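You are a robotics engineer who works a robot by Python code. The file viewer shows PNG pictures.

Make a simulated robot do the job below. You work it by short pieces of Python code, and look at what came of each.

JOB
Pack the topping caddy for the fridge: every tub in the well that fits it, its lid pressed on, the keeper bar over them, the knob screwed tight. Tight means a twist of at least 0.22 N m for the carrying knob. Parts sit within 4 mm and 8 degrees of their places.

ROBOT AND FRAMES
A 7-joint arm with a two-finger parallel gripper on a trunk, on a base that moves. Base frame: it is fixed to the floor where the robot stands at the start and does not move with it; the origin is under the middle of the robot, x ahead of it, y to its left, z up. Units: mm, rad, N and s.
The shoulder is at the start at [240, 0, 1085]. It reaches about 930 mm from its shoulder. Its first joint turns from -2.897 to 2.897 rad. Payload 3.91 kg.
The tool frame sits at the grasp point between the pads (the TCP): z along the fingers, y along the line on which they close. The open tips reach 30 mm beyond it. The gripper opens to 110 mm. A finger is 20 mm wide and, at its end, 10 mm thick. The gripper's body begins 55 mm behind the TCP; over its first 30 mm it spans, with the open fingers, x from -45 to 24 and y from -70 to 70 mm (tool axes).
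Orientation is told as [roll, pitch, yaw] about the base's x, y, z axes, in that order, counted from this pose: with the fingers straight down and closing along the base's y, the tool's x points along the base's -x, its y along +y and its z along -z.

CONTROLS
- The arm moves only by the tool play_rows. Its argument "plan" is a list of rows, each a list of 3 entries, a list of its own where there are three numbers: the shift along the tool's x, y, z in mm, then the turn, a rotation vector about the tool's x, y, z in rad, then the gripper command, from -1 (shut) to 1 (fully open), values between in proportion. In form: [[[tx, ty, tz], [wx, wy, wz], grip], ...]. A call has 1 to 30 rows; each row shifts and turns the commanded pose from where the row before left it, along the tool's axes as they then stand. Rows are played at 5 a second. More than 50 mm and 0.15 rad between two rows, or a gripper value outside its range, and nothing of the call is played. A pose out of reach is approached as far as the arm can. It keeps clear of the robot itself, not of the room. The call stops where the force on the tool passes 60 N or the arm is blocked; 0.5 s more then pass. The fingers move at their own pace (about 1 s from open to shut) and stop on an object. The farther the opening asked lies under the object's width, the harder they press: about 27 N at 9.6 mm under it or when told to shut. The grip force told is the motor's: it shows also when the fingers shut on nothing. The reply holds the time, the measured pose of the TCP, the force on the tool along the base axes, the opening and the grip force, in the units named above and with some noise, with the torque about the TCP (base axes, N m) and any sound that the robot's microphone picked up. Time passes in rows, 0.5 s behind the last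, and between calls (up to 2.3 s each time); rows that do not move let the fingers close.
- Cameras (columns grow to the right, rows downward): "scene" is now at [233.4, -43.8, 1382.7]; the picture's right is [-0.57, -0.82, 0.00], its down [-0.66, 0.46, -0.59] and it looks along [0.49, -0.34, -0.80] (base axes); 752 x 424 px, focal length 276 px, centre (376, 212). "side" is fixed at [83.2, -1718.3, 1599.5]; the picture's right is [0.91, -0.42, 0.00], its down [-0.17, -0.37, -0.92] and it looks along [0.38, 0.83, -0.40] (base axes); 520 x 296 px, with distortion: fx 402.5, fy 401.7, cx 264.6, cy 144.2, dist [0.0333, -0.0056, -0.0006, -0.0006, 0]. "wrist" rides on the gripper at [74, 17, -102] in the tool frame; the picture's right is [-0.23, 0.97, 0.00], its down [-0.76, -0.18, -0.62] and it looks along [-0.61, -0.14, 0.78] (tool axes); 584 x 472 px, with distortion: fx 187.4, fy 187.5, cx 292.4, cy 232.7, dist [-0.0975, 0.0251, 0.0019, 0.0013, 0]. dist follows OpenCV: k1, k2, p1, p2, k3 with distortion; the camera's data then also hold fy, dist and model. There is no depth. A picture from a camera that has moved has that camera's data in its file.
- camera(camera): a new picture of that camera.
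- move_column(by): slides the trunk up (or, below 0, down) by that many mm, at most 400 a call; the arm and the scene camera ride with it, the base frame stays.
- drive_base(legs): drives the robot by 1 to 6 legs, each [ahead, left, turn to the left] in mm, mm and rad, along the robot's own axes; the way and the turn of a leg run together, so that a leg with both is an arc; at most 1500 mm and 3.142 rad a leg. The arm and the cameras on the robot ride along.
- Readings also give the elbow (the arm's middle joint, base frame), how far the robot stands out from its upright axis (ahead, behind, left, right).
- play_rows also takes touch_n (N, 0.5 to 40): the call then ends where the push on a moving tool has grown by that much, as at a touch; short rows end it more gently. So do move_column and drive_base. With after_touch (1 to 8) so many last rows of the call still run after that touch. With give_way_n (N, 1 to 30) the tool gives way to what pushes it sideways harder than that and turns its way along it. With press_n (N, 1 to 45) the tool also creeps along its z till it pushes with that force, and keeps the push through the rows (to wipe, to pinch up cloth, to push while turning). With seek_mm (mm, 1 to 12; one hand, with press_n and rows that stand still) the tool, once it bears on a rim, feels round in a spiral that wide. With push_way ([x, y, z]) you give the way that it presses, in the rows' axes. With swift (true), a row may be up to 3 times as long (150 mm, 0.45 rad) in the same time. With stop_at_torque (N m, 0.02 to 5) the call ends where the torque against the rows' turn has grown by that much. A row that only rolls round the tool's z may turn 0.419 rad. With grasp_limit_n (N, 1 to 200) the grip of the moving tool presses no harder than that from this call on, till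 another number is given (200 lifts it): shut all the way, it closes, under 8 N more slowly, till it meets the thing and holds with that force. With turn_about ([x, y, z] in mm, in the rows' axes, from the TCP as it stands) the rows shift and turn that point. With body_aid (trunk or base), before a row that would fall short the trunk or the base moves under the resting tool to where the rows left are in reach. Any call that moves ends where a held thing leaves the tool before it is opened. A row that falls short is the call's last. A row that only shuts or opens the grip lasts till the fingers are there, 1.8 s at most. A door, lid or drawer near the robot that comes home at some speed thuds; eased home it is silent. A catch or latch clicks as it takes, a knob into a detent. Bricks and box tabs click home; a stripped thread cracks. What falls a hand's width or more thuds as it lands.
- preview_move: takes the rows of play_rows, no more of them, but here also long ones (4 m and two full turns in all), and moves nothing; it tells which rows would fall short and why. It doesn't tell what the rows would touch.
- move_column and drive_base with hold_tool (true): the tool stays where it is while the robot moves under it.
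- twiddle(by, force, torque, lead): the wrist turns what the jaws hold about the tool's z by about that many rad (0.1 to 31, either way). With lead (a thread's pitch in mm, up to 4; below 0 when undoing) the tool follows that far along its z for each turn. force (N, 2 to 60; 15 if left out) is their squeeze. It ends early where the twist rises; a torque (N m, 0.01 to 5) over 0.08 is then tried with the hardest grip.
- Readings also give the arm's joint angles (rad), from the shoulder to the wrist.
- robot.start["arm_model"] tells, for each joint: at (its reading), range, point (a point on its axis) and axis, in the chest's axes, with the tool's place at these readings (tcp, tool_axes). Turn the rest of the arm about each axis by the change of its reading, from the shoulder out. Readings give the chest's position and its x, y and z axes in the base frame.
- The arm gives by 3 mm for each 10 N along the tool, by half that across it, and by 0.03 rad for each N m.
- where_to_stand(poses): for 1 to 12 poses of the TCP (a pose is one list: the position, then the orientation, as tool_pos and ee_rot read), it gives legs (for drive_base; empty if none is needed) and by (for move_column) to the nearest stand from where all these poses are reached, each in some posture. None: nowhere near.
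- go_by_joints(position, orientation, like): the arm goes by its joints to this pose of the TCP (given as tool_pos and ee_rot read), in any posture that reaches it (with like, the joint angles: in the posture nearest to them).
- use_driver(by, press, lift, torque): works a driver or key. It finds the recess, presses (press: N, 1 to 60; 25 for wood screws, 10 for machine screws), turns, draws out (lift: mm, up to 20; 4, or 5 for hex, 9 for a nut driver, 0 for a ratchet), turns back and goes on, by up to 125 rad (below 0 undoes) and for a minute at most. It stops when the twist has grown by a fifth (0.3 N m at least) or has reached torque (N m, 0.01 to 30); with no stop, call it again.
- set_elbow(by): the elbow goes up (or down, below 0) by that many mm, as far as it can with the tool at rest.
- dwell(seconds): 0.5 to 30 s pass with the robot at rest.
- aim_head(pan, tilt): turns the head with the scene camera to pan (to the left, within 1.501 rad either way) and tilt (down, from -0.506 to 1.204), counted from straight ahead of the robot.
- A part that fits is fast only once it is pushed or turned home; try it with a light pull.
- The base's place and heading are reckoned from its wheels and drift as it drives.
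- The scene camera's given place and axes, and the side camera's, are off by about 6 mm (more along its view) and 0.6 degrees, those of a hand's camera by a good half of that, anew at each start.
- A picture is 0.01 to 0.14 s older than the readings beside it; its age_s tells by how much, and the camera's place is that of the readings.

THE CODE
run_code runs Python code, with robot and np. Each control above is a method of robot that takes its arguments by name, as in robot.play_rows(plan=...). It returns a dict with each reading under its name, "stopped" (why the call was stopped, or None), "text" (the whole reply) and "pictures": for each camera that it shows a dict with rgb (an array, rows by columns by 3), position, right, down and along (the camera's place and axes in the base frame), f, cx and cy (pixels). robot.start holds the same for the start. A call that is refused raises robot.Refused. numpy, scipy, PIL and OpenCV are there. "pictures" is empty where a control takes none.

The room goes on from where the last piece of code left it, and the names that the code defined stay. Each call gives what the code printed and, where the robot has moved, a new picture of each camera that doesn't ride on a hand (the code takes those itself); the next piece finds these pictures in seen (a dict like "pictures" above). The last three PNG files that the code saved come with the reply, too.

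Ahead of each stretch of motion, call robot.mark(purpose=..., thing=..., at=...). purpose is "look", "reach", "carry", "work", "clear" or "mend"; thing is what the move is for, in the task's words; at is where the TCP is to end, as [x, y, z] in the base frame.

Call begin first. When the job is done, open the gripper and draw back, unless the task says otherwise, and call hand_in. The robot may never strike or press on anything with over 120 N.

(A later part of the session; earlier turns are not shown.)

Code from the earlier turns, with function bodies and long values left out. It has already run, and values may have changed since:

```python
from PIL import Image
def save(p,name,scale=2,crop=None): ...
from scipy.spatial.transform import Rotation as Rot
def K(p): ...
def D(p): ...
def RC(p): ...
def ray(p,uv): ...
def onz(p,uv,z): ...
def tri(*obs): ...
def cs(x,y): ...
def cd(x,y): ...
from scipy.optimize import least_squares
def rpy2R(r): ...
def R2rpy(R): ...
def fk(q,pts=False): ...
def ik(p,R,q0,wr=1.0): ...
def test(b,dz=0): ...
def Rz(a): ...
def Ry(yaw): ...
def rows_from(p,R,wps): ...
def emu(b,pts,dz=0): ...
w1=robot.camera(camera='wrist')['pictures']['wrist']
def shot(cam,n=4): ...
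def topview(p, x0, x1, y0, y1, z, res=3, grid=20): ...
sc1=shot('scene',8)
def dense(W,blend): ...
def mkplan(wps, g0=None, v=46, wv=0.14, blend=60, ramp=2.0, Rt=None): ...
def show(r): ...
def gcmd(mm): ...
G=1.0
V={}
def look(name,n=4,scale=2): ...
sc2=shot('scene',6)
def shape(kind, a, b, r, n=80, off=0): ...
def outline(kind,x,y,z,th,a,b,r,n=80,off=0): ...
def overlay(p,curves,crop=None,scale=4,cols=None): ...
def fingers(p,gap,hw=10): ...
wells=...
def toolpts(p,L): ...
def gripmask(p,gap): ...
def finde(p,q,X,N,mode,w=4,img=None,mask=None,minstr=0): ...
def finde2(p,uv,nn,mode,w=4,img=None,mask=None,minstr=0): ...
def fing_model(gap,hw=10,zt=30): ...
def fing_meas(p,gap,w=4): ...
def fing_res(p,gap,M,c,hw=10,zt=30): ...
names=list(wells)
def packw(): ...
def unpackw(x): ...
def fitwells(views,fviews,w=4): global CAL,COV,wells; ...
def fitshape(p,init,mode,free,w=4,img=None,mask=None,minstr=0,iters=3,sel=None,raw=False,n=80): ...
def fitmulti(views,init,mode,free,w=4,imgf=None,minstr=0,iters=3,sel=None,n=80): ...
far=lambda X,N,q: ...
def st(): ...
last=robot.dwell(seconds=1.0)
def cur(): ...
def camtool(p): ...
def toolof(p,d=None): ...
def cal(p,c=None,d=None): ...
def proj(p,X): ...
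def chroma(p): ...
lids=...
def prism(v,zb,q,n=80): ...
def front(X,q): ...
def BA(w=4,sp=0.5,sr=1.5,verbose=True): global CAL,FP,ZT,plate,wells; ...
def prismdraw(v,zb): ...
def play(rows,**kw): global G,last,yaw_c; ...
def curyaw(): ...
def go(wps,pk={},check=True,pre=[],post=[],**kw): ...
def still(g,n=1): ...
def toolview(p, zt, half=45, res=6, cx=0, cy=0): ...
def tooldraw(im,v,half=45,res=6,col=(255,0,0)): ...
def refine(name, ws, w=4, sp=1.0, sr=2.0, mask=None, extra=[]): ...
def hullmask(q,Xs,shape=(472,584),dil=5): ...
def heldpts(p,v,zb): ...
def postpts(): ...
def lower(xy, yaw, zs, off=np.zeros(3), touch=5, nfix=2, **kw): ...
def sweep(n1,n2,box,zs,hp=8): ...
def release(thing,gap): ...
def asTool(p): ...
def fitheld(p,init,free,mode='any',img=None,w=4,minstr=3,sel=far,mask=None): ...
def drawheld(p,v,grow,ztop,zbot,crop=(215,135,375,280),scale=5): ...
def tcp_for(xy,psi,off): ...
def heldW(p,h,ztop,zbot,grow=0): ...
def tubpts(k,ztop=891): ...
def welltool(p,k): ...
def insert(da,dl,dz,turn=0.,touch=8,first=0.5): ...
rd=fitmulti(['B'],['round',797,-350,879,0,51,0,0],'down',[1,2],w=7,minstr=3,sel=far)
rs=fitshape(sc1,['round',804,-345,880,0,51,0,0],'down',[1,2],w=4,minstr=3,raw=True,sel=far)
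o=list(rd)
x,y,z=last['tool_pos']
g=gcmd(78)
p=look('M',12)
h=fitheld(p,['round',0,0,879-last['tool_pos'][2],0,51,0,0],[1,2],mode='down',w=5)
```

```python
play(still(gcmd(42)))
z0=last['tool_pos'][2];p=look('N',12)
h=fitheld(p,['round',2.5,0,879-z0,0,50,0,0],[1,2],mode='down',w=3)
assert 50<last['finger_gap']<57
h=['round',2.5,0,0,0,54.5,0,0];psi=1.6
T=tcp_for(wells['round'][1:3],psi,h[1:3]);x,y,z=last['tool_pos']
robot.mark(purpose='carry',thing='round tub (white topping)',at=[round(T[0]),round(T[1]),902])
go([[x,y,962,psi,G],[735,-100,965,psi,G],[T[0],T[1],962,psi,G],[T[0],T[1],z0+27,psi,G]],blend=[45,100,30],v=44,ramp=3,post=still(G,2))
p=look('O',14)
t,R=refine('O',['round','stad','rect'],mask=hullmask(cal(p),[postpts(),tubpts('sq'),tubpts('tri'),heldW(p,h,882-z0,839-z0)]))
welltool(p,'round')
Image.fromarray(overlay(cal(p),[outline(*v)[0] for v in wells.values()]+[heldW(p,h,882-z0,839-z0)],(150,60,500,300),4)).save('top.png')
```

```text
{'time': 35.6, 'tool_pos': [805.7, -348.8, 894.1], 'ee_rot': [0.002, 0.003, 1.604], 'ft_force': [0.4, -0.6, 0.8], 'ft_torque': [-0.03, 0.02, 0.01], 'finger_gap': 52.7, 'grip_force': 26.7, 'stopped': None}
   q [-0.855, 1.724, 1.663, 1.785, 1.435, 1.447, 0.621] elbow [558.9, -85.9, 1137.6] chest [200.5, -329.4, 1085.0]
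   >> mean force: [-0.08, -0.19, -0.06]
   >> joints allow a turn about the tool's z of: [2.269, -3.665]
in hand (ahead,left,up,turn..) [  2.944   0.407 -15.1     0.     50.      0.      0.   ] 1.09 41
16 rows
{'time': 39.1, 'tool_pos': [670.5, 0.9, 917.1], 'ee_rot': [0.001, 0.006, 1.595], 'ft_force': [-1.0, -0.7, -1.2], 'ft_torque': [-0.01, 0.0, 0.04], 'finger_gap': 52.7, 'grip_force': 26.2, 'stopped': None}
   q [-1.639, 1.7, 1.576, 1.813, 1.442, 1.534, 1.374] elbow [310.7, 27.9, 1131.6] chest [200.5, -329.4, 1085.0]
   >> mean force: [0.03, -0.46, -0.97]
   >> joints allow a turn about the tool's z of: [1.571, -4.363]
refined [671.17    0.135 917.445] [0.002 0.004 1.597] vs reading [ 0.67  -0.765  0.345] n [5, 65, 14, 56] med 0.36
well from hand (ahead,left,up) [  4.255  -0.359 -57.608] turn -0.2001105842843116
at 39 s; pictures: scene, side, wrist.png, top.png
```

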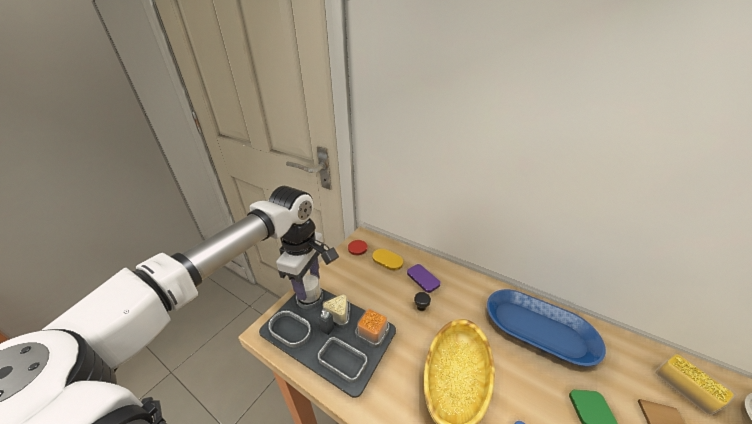

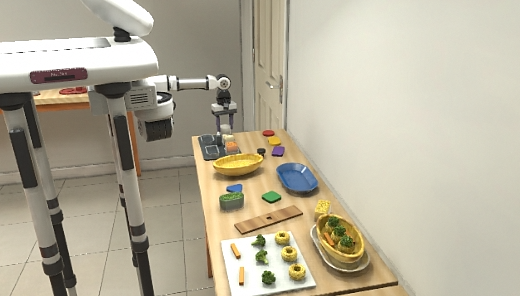

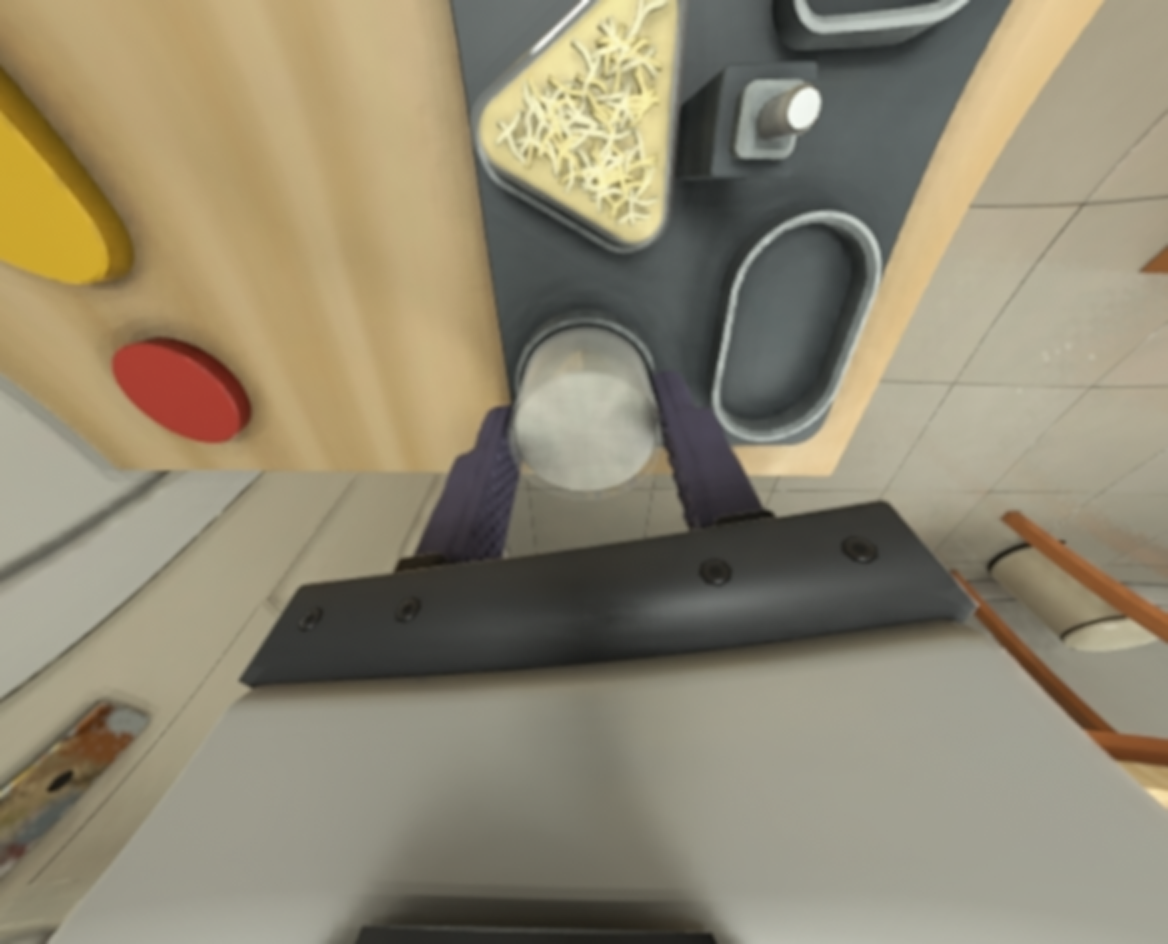

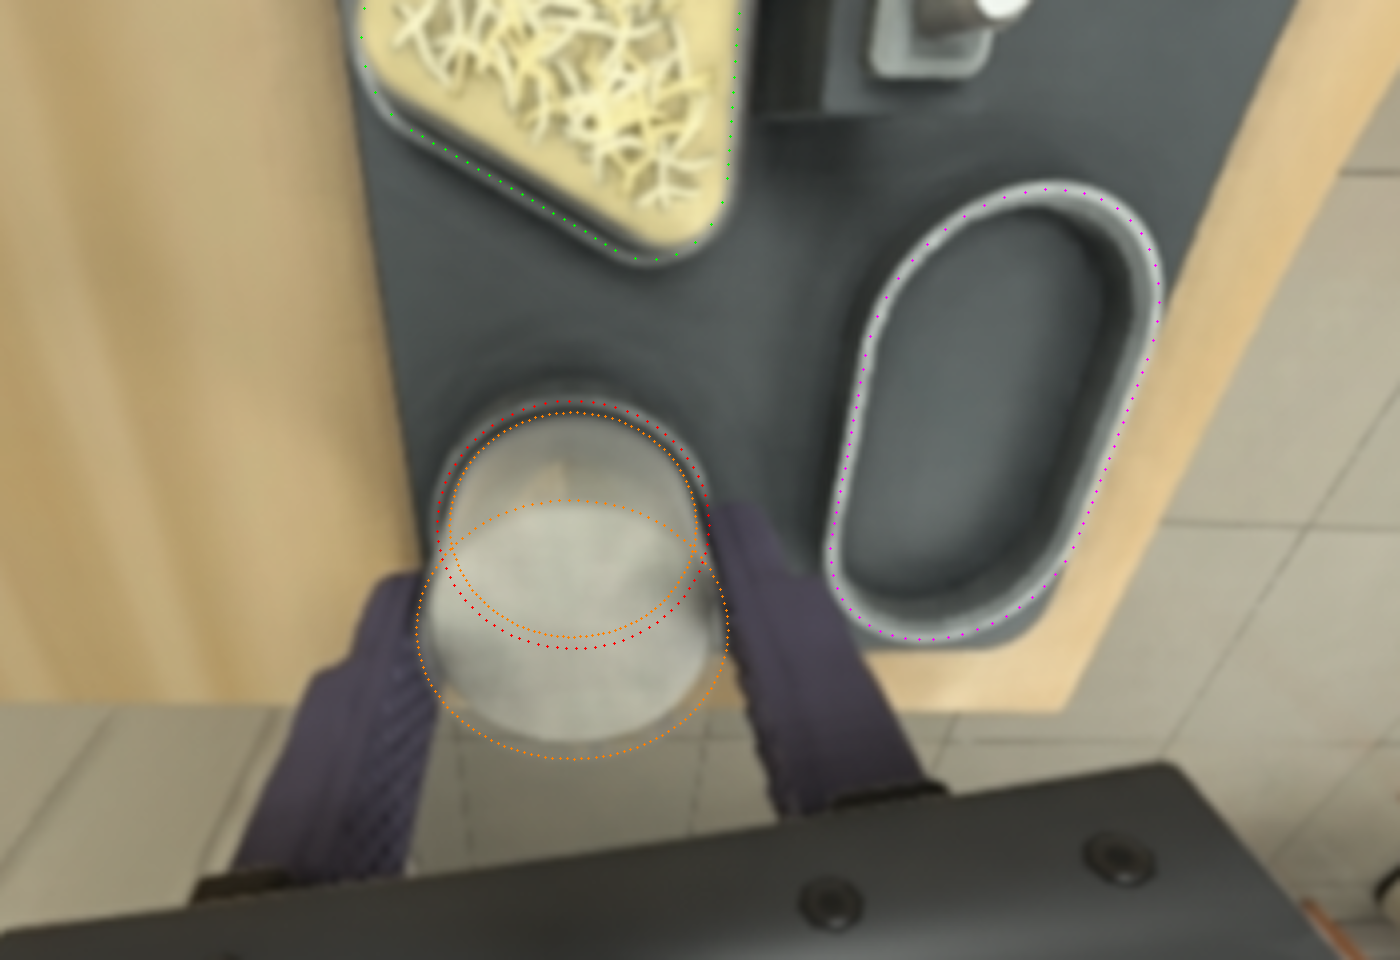

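```python
r=insert(1.1,-0.3,[1.5,2,3,3,2.5,2,1.5,1.5,1.5,1.5,1.5],first=0.2)
p=look('P',12)
t,R=refine('P',['round','stad','rect'],mask=hullmask(cal(p),[postpts(),tubpts('sq'),tubpts('tri'),heldW(p,h,882-z0,839-z0)]));welltool(p,'round')
```

```text
{'time': 42.2, 'tool_pos': [671.4, 4.0, 900.9], 'ee_rot': [0.001, 0.006, 1.597], 'ft_force': [0.5, -0.8, 0.6], 'ft_torque': [0.02, 0.05, 0.02], 'finger_gap': 52.7, 'grip_force': 26.7, 'stopped': "stopped in row 13: the force on the tool changed by as much as was asked; the commanded pose now lies on the row's line, as far along as the tool got"}
   q [-1.637, 1.679, 1.604, 1.806, 1.466, 1.513, 1.379] elbow [309.1, 29.6, 1121.6] chest [200.4, -329.4, 1084.9]
   >> joints allow a turn about the tool's z of: [1.571, -4.363]
   >> stopped in row 13: the force on the tool changed by as much as was asked; the commanded pose now lies on the row's line, as far along as the tool got
refined [671.82    3.823 900.447] [0.001 0.004 1.599] vs reading [ 0.42  -0.177 -0.453] n [11, 67, 0, 53] med 0.37
well from hand (ahead,left,up) [  0.53    0.44  -40.624] turn -0.2020057209182895
at 42 s; pictures: scene, side, wrist.png
```

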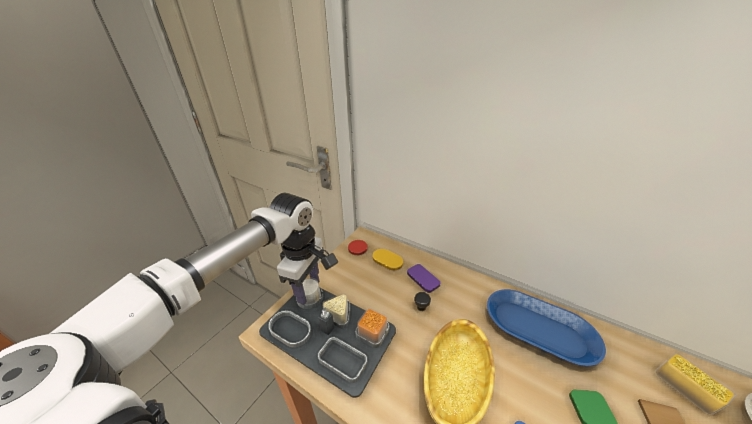

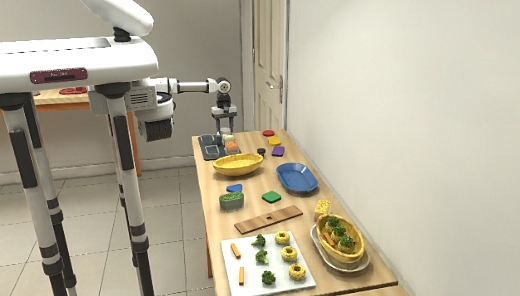

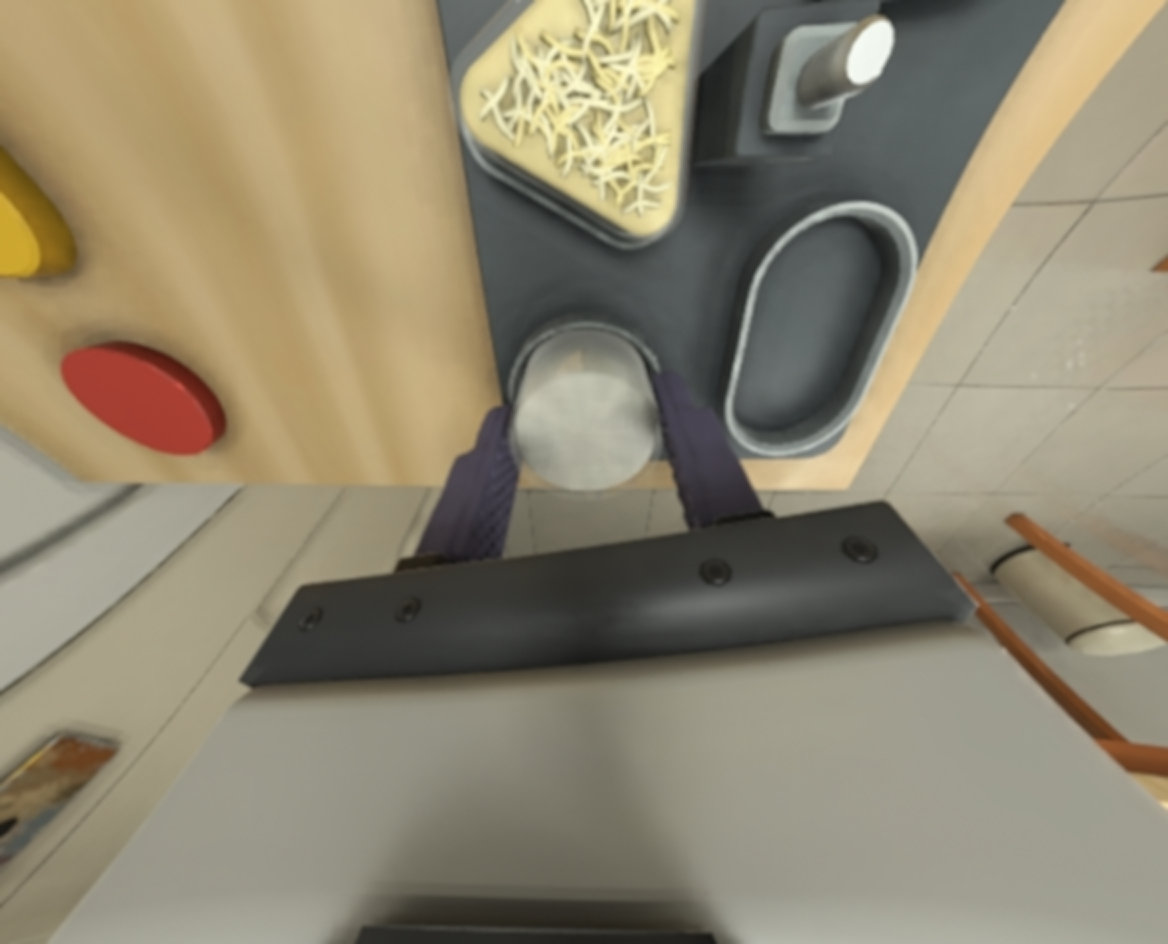

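```python
w1['tool']=(np.array([213.1,-706.6,1198.3]),rpy2R([-0.001,-0.001,-0.001]));w1['gap']=110;V['A']=w1
A=cal(w1)
Image.fromarray(np.hstack([topview(A,400,720,-800,-420,z,2) for z in(848,879)])).save('top.png')
# scene camera correction from things known in the hand's frame
def adj(p,d):
    q=dict(p);M=Rot.from_rotvec(d[3:]/1000).as_matrix()@RC(p);q['position']=p['position']+d[:3];q['right'],q['down'],q['along']=M.T;return q
ob=[]
for k in names:
    i=list(wells[k]);i[1]+=10;i[2]+=6
    v,e,c=fitshape(sc1,i,'ridge',[1,2,4] if k!='round' else [1,2],w=3,minstr=20,raw=True)
    ob.append((np.array(wells[k][1:4]),proj(sc1,np.array(v[1:4]))))
for k in('round','stad'):
    i=list(lids[k]);i[1]+=10;i[2]+=6
    v,e,c=fitshape(sc1,i,'any',[1,2],w=4,img=chroma(sc1),minstr=3,raw=True,sel=far);ob.append((np.array(lids[k][1:4]),proj(sc1,np.array(v[1:4]))))
ob.append((np.array([805.7,-346.2,879]),proj(sc1,np.array(rs[0][1:4]))))
r_=least_squares(lambda d:np.r_[np.concatenate([proj(adj(sc1,d),X)-u for X,u in ob])/.3,d[:3]/6,d[3:]/10],np.zeros(6));SD=r_.x;print(SD,r_.fun.round(1))
S2=adj(sc2,SD)
Image.fromarray(np.hstack([topview(S2,640,840,-880,-680,z,3.5) for z in(839,879)])).save('top2.png')
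```

```text
[-7.949 -3.461 -3.156 -1.245  0.033 -1.091] [ 0.7  0.2 -0.   0.6 -0.1  0.1 -0.4 -0.2  0.2  0.1  1.2  0.3 -1.8 -1.6  0.2  0.5 -1.3 -0.6 -0.5 -0.1  0.  -0.1]
at 42 s; pictures: top.png, top2.png
```

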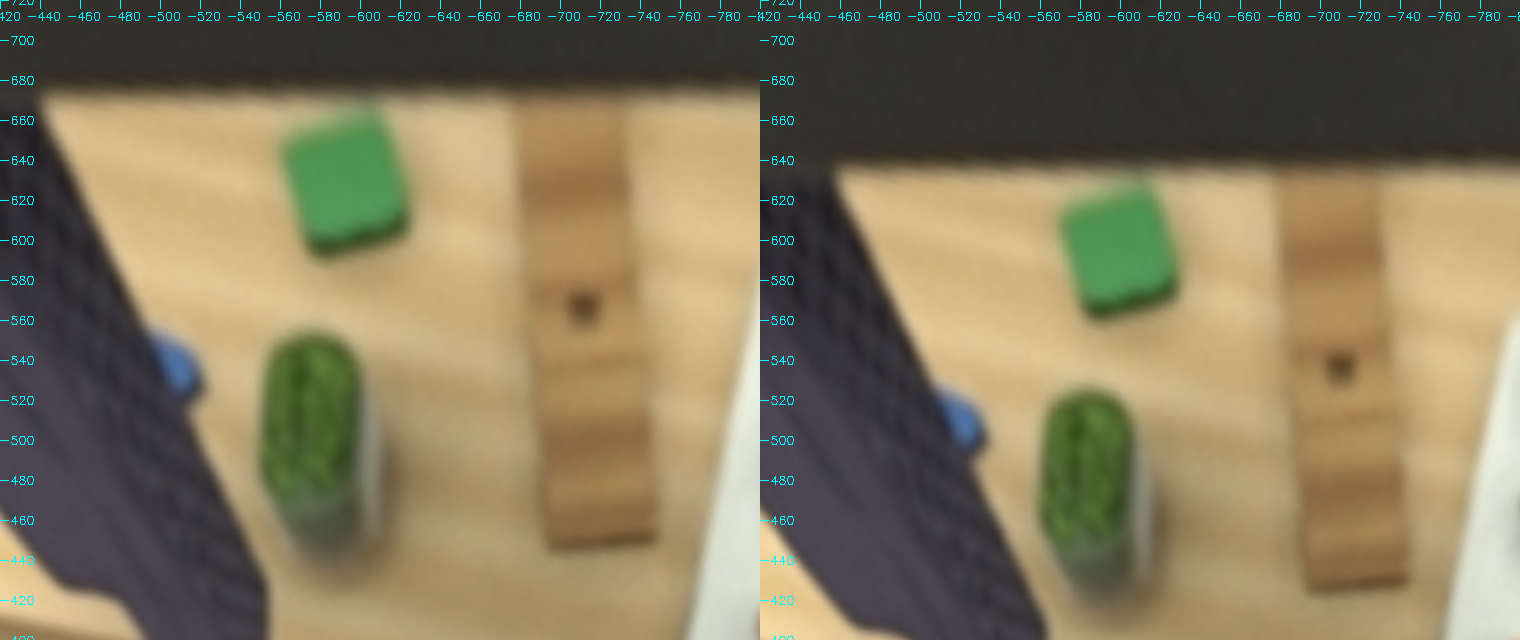

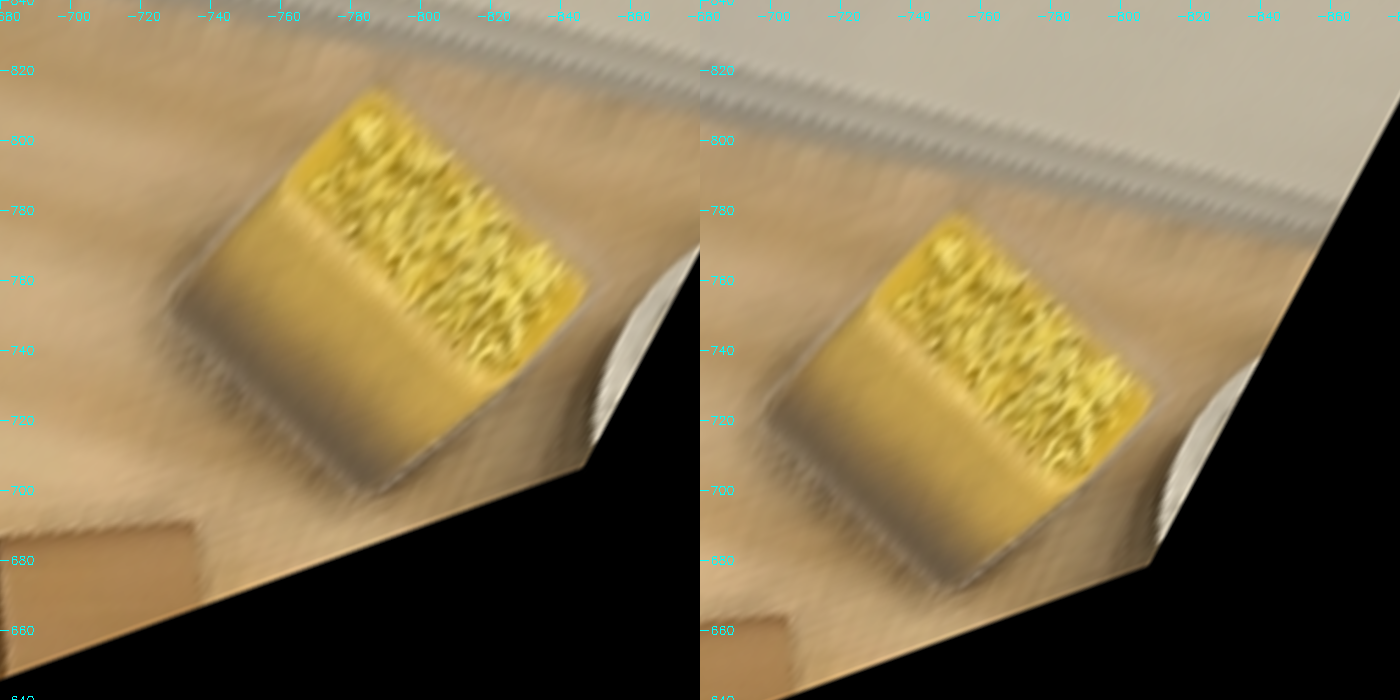

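```python
release('round tub (white topping)',66)
x,y,z=last['tool_pos']
robot.mark(purpose='reach',thing='stadium tub (green topping)',at=[484,-583,893])
g=gcmd(82)
go([[x,y,975,1.6,G],[640,-340,985,0.75,g],[484,-583.5,965,-0.035,g],[484,-583.5,893,-0.035,g]],blend=[40,200,45],v=48,ramp=2.5,post=still(g,2))
p=look('Q',12)
z0=last['tool_pos'][2]
h=fitheld(p,['stad',0,0,879-z0,0,86.5,47.5,0],[1,2,4,5,6],img=chroma(p),w=6)
Image.fromarray(drawheld(p,h,2.3,882-z0,839-z0,(205,105,385,280),4)).save('top.png')
```

```text
{'time': 43.0, 'tool_pos': [671.3, 4.6, 901.1], 'ee_rot': [0.001, 0.006, 1.597], 'ft_force': [0.4, 0.3, 0.3], 'ft_torque': [0.01, -0.01, 0.01], 'finger_gap': 65.9, 'grip_force': 0.1, 'stopped': None}
   q [-1.641, 1.679, 1.604, 1.808, 1.466, 1.513, 1.381] elbow [307.3, 31.7, 1122.6] chest [200.5, -329.4, 1085.0]
   >> mean force: [0.61, -0.52, 0.19]
   >> joints allow a turn about the tool's z of: [1.571, -4.363]
20 rows
{'time': 47.2, 'tool_pos': [482.5, -584.8, 888.0], 'ee_rot': [0.002, -0.003, -0.03], 'ft_force': [0.6, 1.4, 1.3], 'ft_torque': [0.0, -0.01, -0.01], 'finger_gap': 81.9, 'grip_force': 0.1, 'stopped': None}
   q [-0.267, 1.796, 1.627, 2.438, 1.464, 1.365, 1.016] elbow [647.3, -273.5, 1161.6] chest [200.5, -329.4, 1084.2]
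   >> mean force: [-0.27, -0.28, -0.26]
   >> joints allow a turn about the tool's z of: [1.92, -4.014]
in hand (ahead,left,up,turn..) [ 0.934  3.342 -9.    -0.042 88.215 44.486  0.   ] 0.46 61
at 47 s; pictures: scene, side, wrist.png, top.png
```

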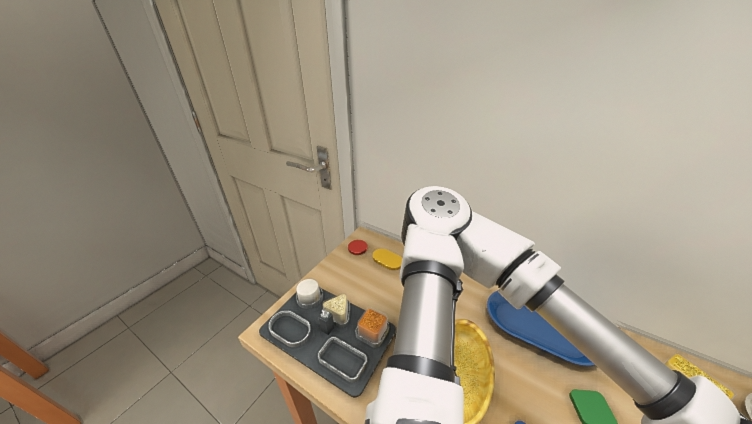

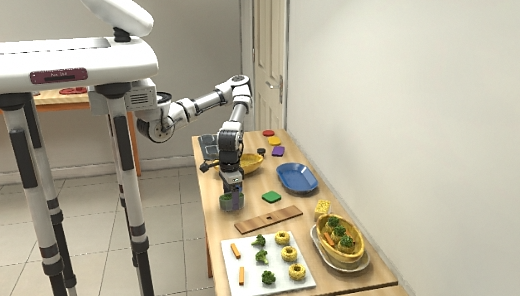

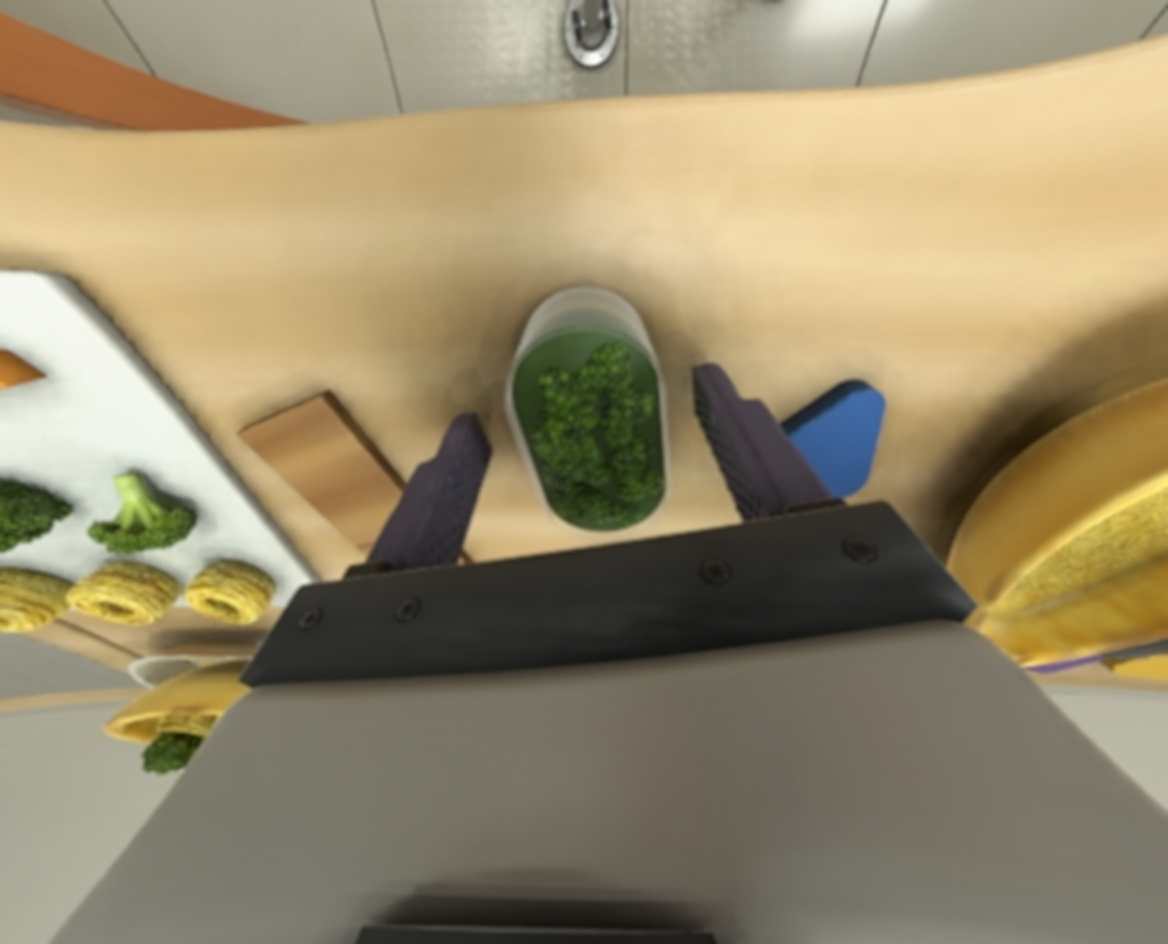

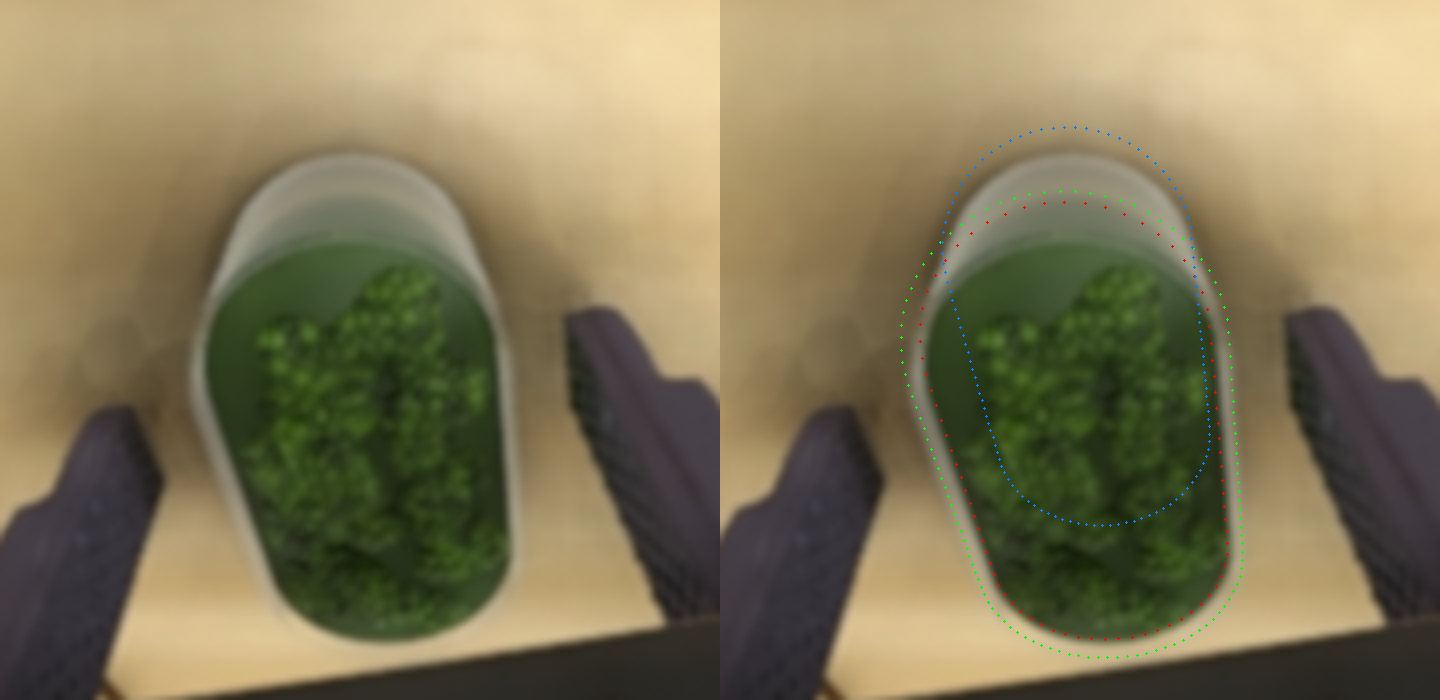

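```python
gl=np.log(p['rgb'][...,0].astype(float)+10)*60
h=fitheld(p,['stad',5,3,-16,-0.04,86.7,47.6,0],[1,2,3,4],img=gl,mode='up',w=5,sel=None)
h2=fitheld(p,h,[1,2,3,4,5],img=gl,mode='up',w=3,sel=None)
Image.fromarray(drawheld(p,h2,2.3,880-z0,839-z0,(205,105,385,280),4)).save('top.png')
```

```text
in hand (ahead,left,up,turn..) [  7.269   2.532 -13.746  -0.038  86.7    47.6     0.   ] 0.37 79
in hand (ahead,left,up,turn..) [  7.583   2.476 -14.124  -0.038  87.248  47.6     0.   ] 0.36 79
at 47 s; pictures: top.png
```

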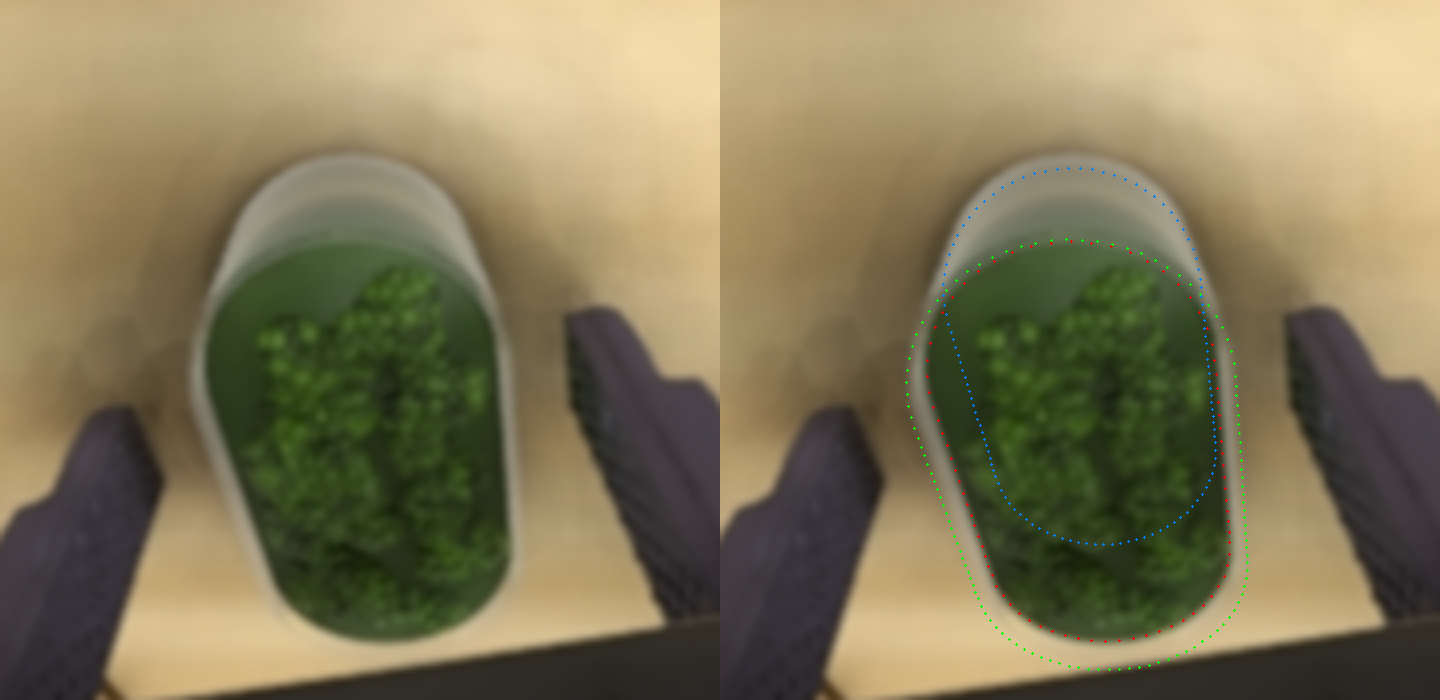

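```python
play([[[-2.2,1.4,-2],[0,0,0.02],gcmd(72)],[[-2.2,1.4,-2],[0,0,0.019],gcmd(62)]]+still(gcmd(40)))
p=look('R',14);z0=last['tool_pos'][2]
gl=np.log(p['rgb'][...,0].astype(float)+10)*60
h=fitheld(p,['stad',0,0,876-z0,0,85,46.5,0],[1,2,4,5,6],img=gl,mode='up',w=5,sel=None,mask=gripmask(p,last['finger_gap']+8))
near=lambda X,N,q: np.sum((X-q['position'])*N,1)<-0.3*np.linalg.norm((X-q['position'])[:,:2],axis=1)
hb=fitheld(p,['stad',0,0,839-z0,0,91.5,52,0],[1,2],mode='down',w=5,sel=near)
Image.fromarray(drawheld(p,hb,0,880-z0,839-z0,(205,105,385,280),4)).save('top.png')
```

```text
{'time': 48.7, 'tool_pos': [488.1, -581.4, 893.3], 'ee_rot': [0.001, -0.001, -0.071], 'ft_force': [-0.9, 0.1, -0.1], 'ft_torque': [0.0, 0.01, 0.03], 'finger_gap': 49.6, 'grip_force': 25.9, 'stopped': None}
   q [-0.291, 1.799, 1.609, 2.433, 1.45, 1.374, 1.086] elbow [647.6, -265.7, 1166.4] chest [200.5, -329.4, 1084.2]
   >> joints allow a turn about the tool's z of: [1.92, -4.014]
in hand (ahead,left,up,turn..) [ -0.81   -0.392 -17.3    -0.003  86.473  46.535   0.   ] 0.78 68
in hand (ahead,left,up,turn..) [ -1.254  -0.565 -54.3     0.     91.5    52.      0.   ] 0.08 12
at 49 s; pictures: scene, side, wrist.png, top.png
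```

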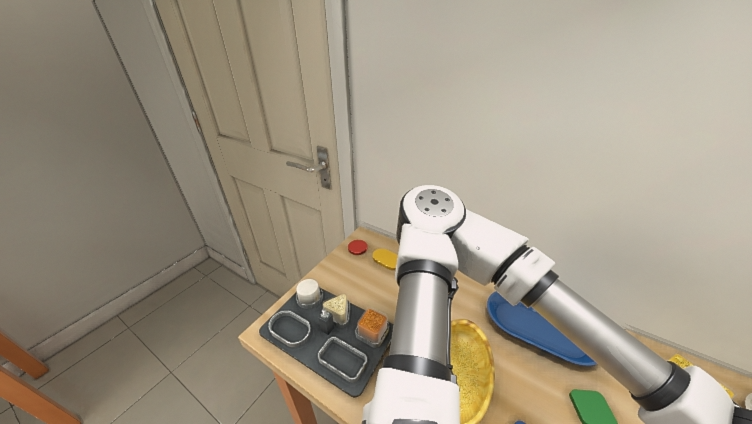

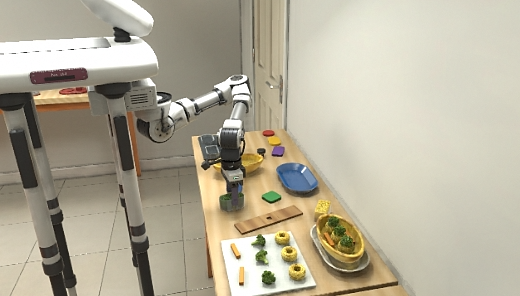

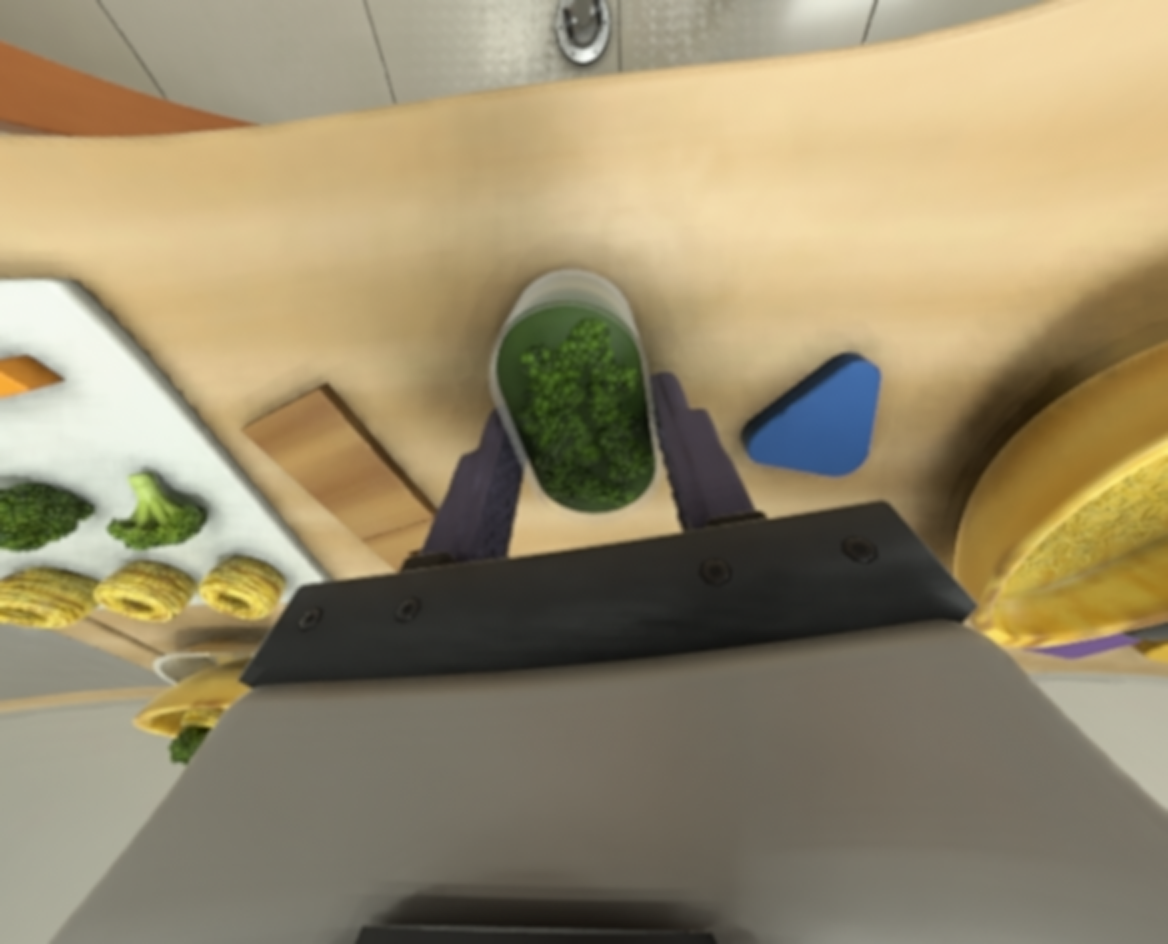

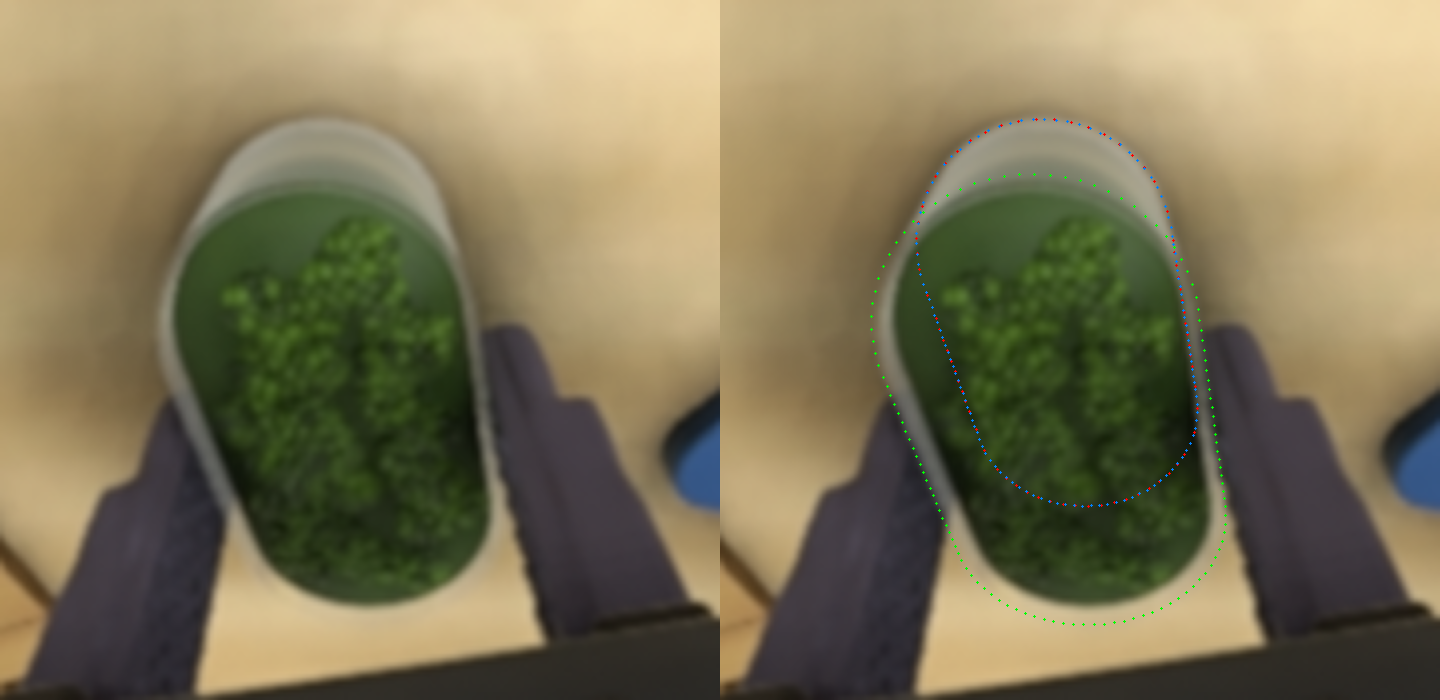

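```python
h=['stad',-1.5,-0.3,0,0,90.5,51,0];psi=wells['stad'][4]
T=tcp_for(wells['stad'][1:3],psi,h[1:3]);x,y,z=last['tool_pos']
robot.mark(purpose='carry',thing='stadium tub (green topping)',at=[round(T[0]),round(T[1]),901])
go([[x,y,990,-0.05,G],[630,-340,1000,0.7,G],[T[0],T[1],992,psi,G],[T[0],T[1],z0+29,psi,G]],blend=[45,200,35],v=46,ramp=3,post=still(G,2))
p=look('S',14)
t,R=refine('S',['stad','rect'],mask=hullmask(cal(p),[postpts(),tubpts('sq'),tubpts('tri'),tubpts('round'),heldW(p,h,880-z0,839-z0)]))
welltool(p,'stad')
Image.fromarray(overlay(cal(p),[outline(*v)[0] for v in wells.values()]+[heldW(p,h,880-z0,839-z0)],(150,20,450,280),4)).save('top.png')
```

```text
22 rows
{'time': 53.2, 'tool_pos': [583.2, 2.8, 926.4], 'ee_rot': [-0.004, -0.006, 1.397], 'ft_force': [0.5, -0.5, -0.3], 'ft_torque': [0.04, 0.0, -0.02], 'finger_gap': 49.6, 'grip_force': 25.4, 'stopped': None}
   q [-1.883, 1.602, 1.468, 2.037, 1.501, 1.646, 1.585] elbow [223.6, 24.3, 1098.6] chest [200.6, -329.4, 1084.3]
   >> mean force: [-0.18, -0.27, -1.97]
   >> joints allow a turn about the tool's z of: [1.396, -4.538]
refined [582.763   2.27  924.93 ] [-0.004 -0.006  1.398] vs reading [-0.437 -0.53  -1.47 ] n [24, 30, 34] med 0.4
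well from hand (ahead,left,up) [ -2.57    1.649 -65.087] turn -0.0011052715409203273
at 53 s; pictures: scene, side, wrist.png, top.png
```

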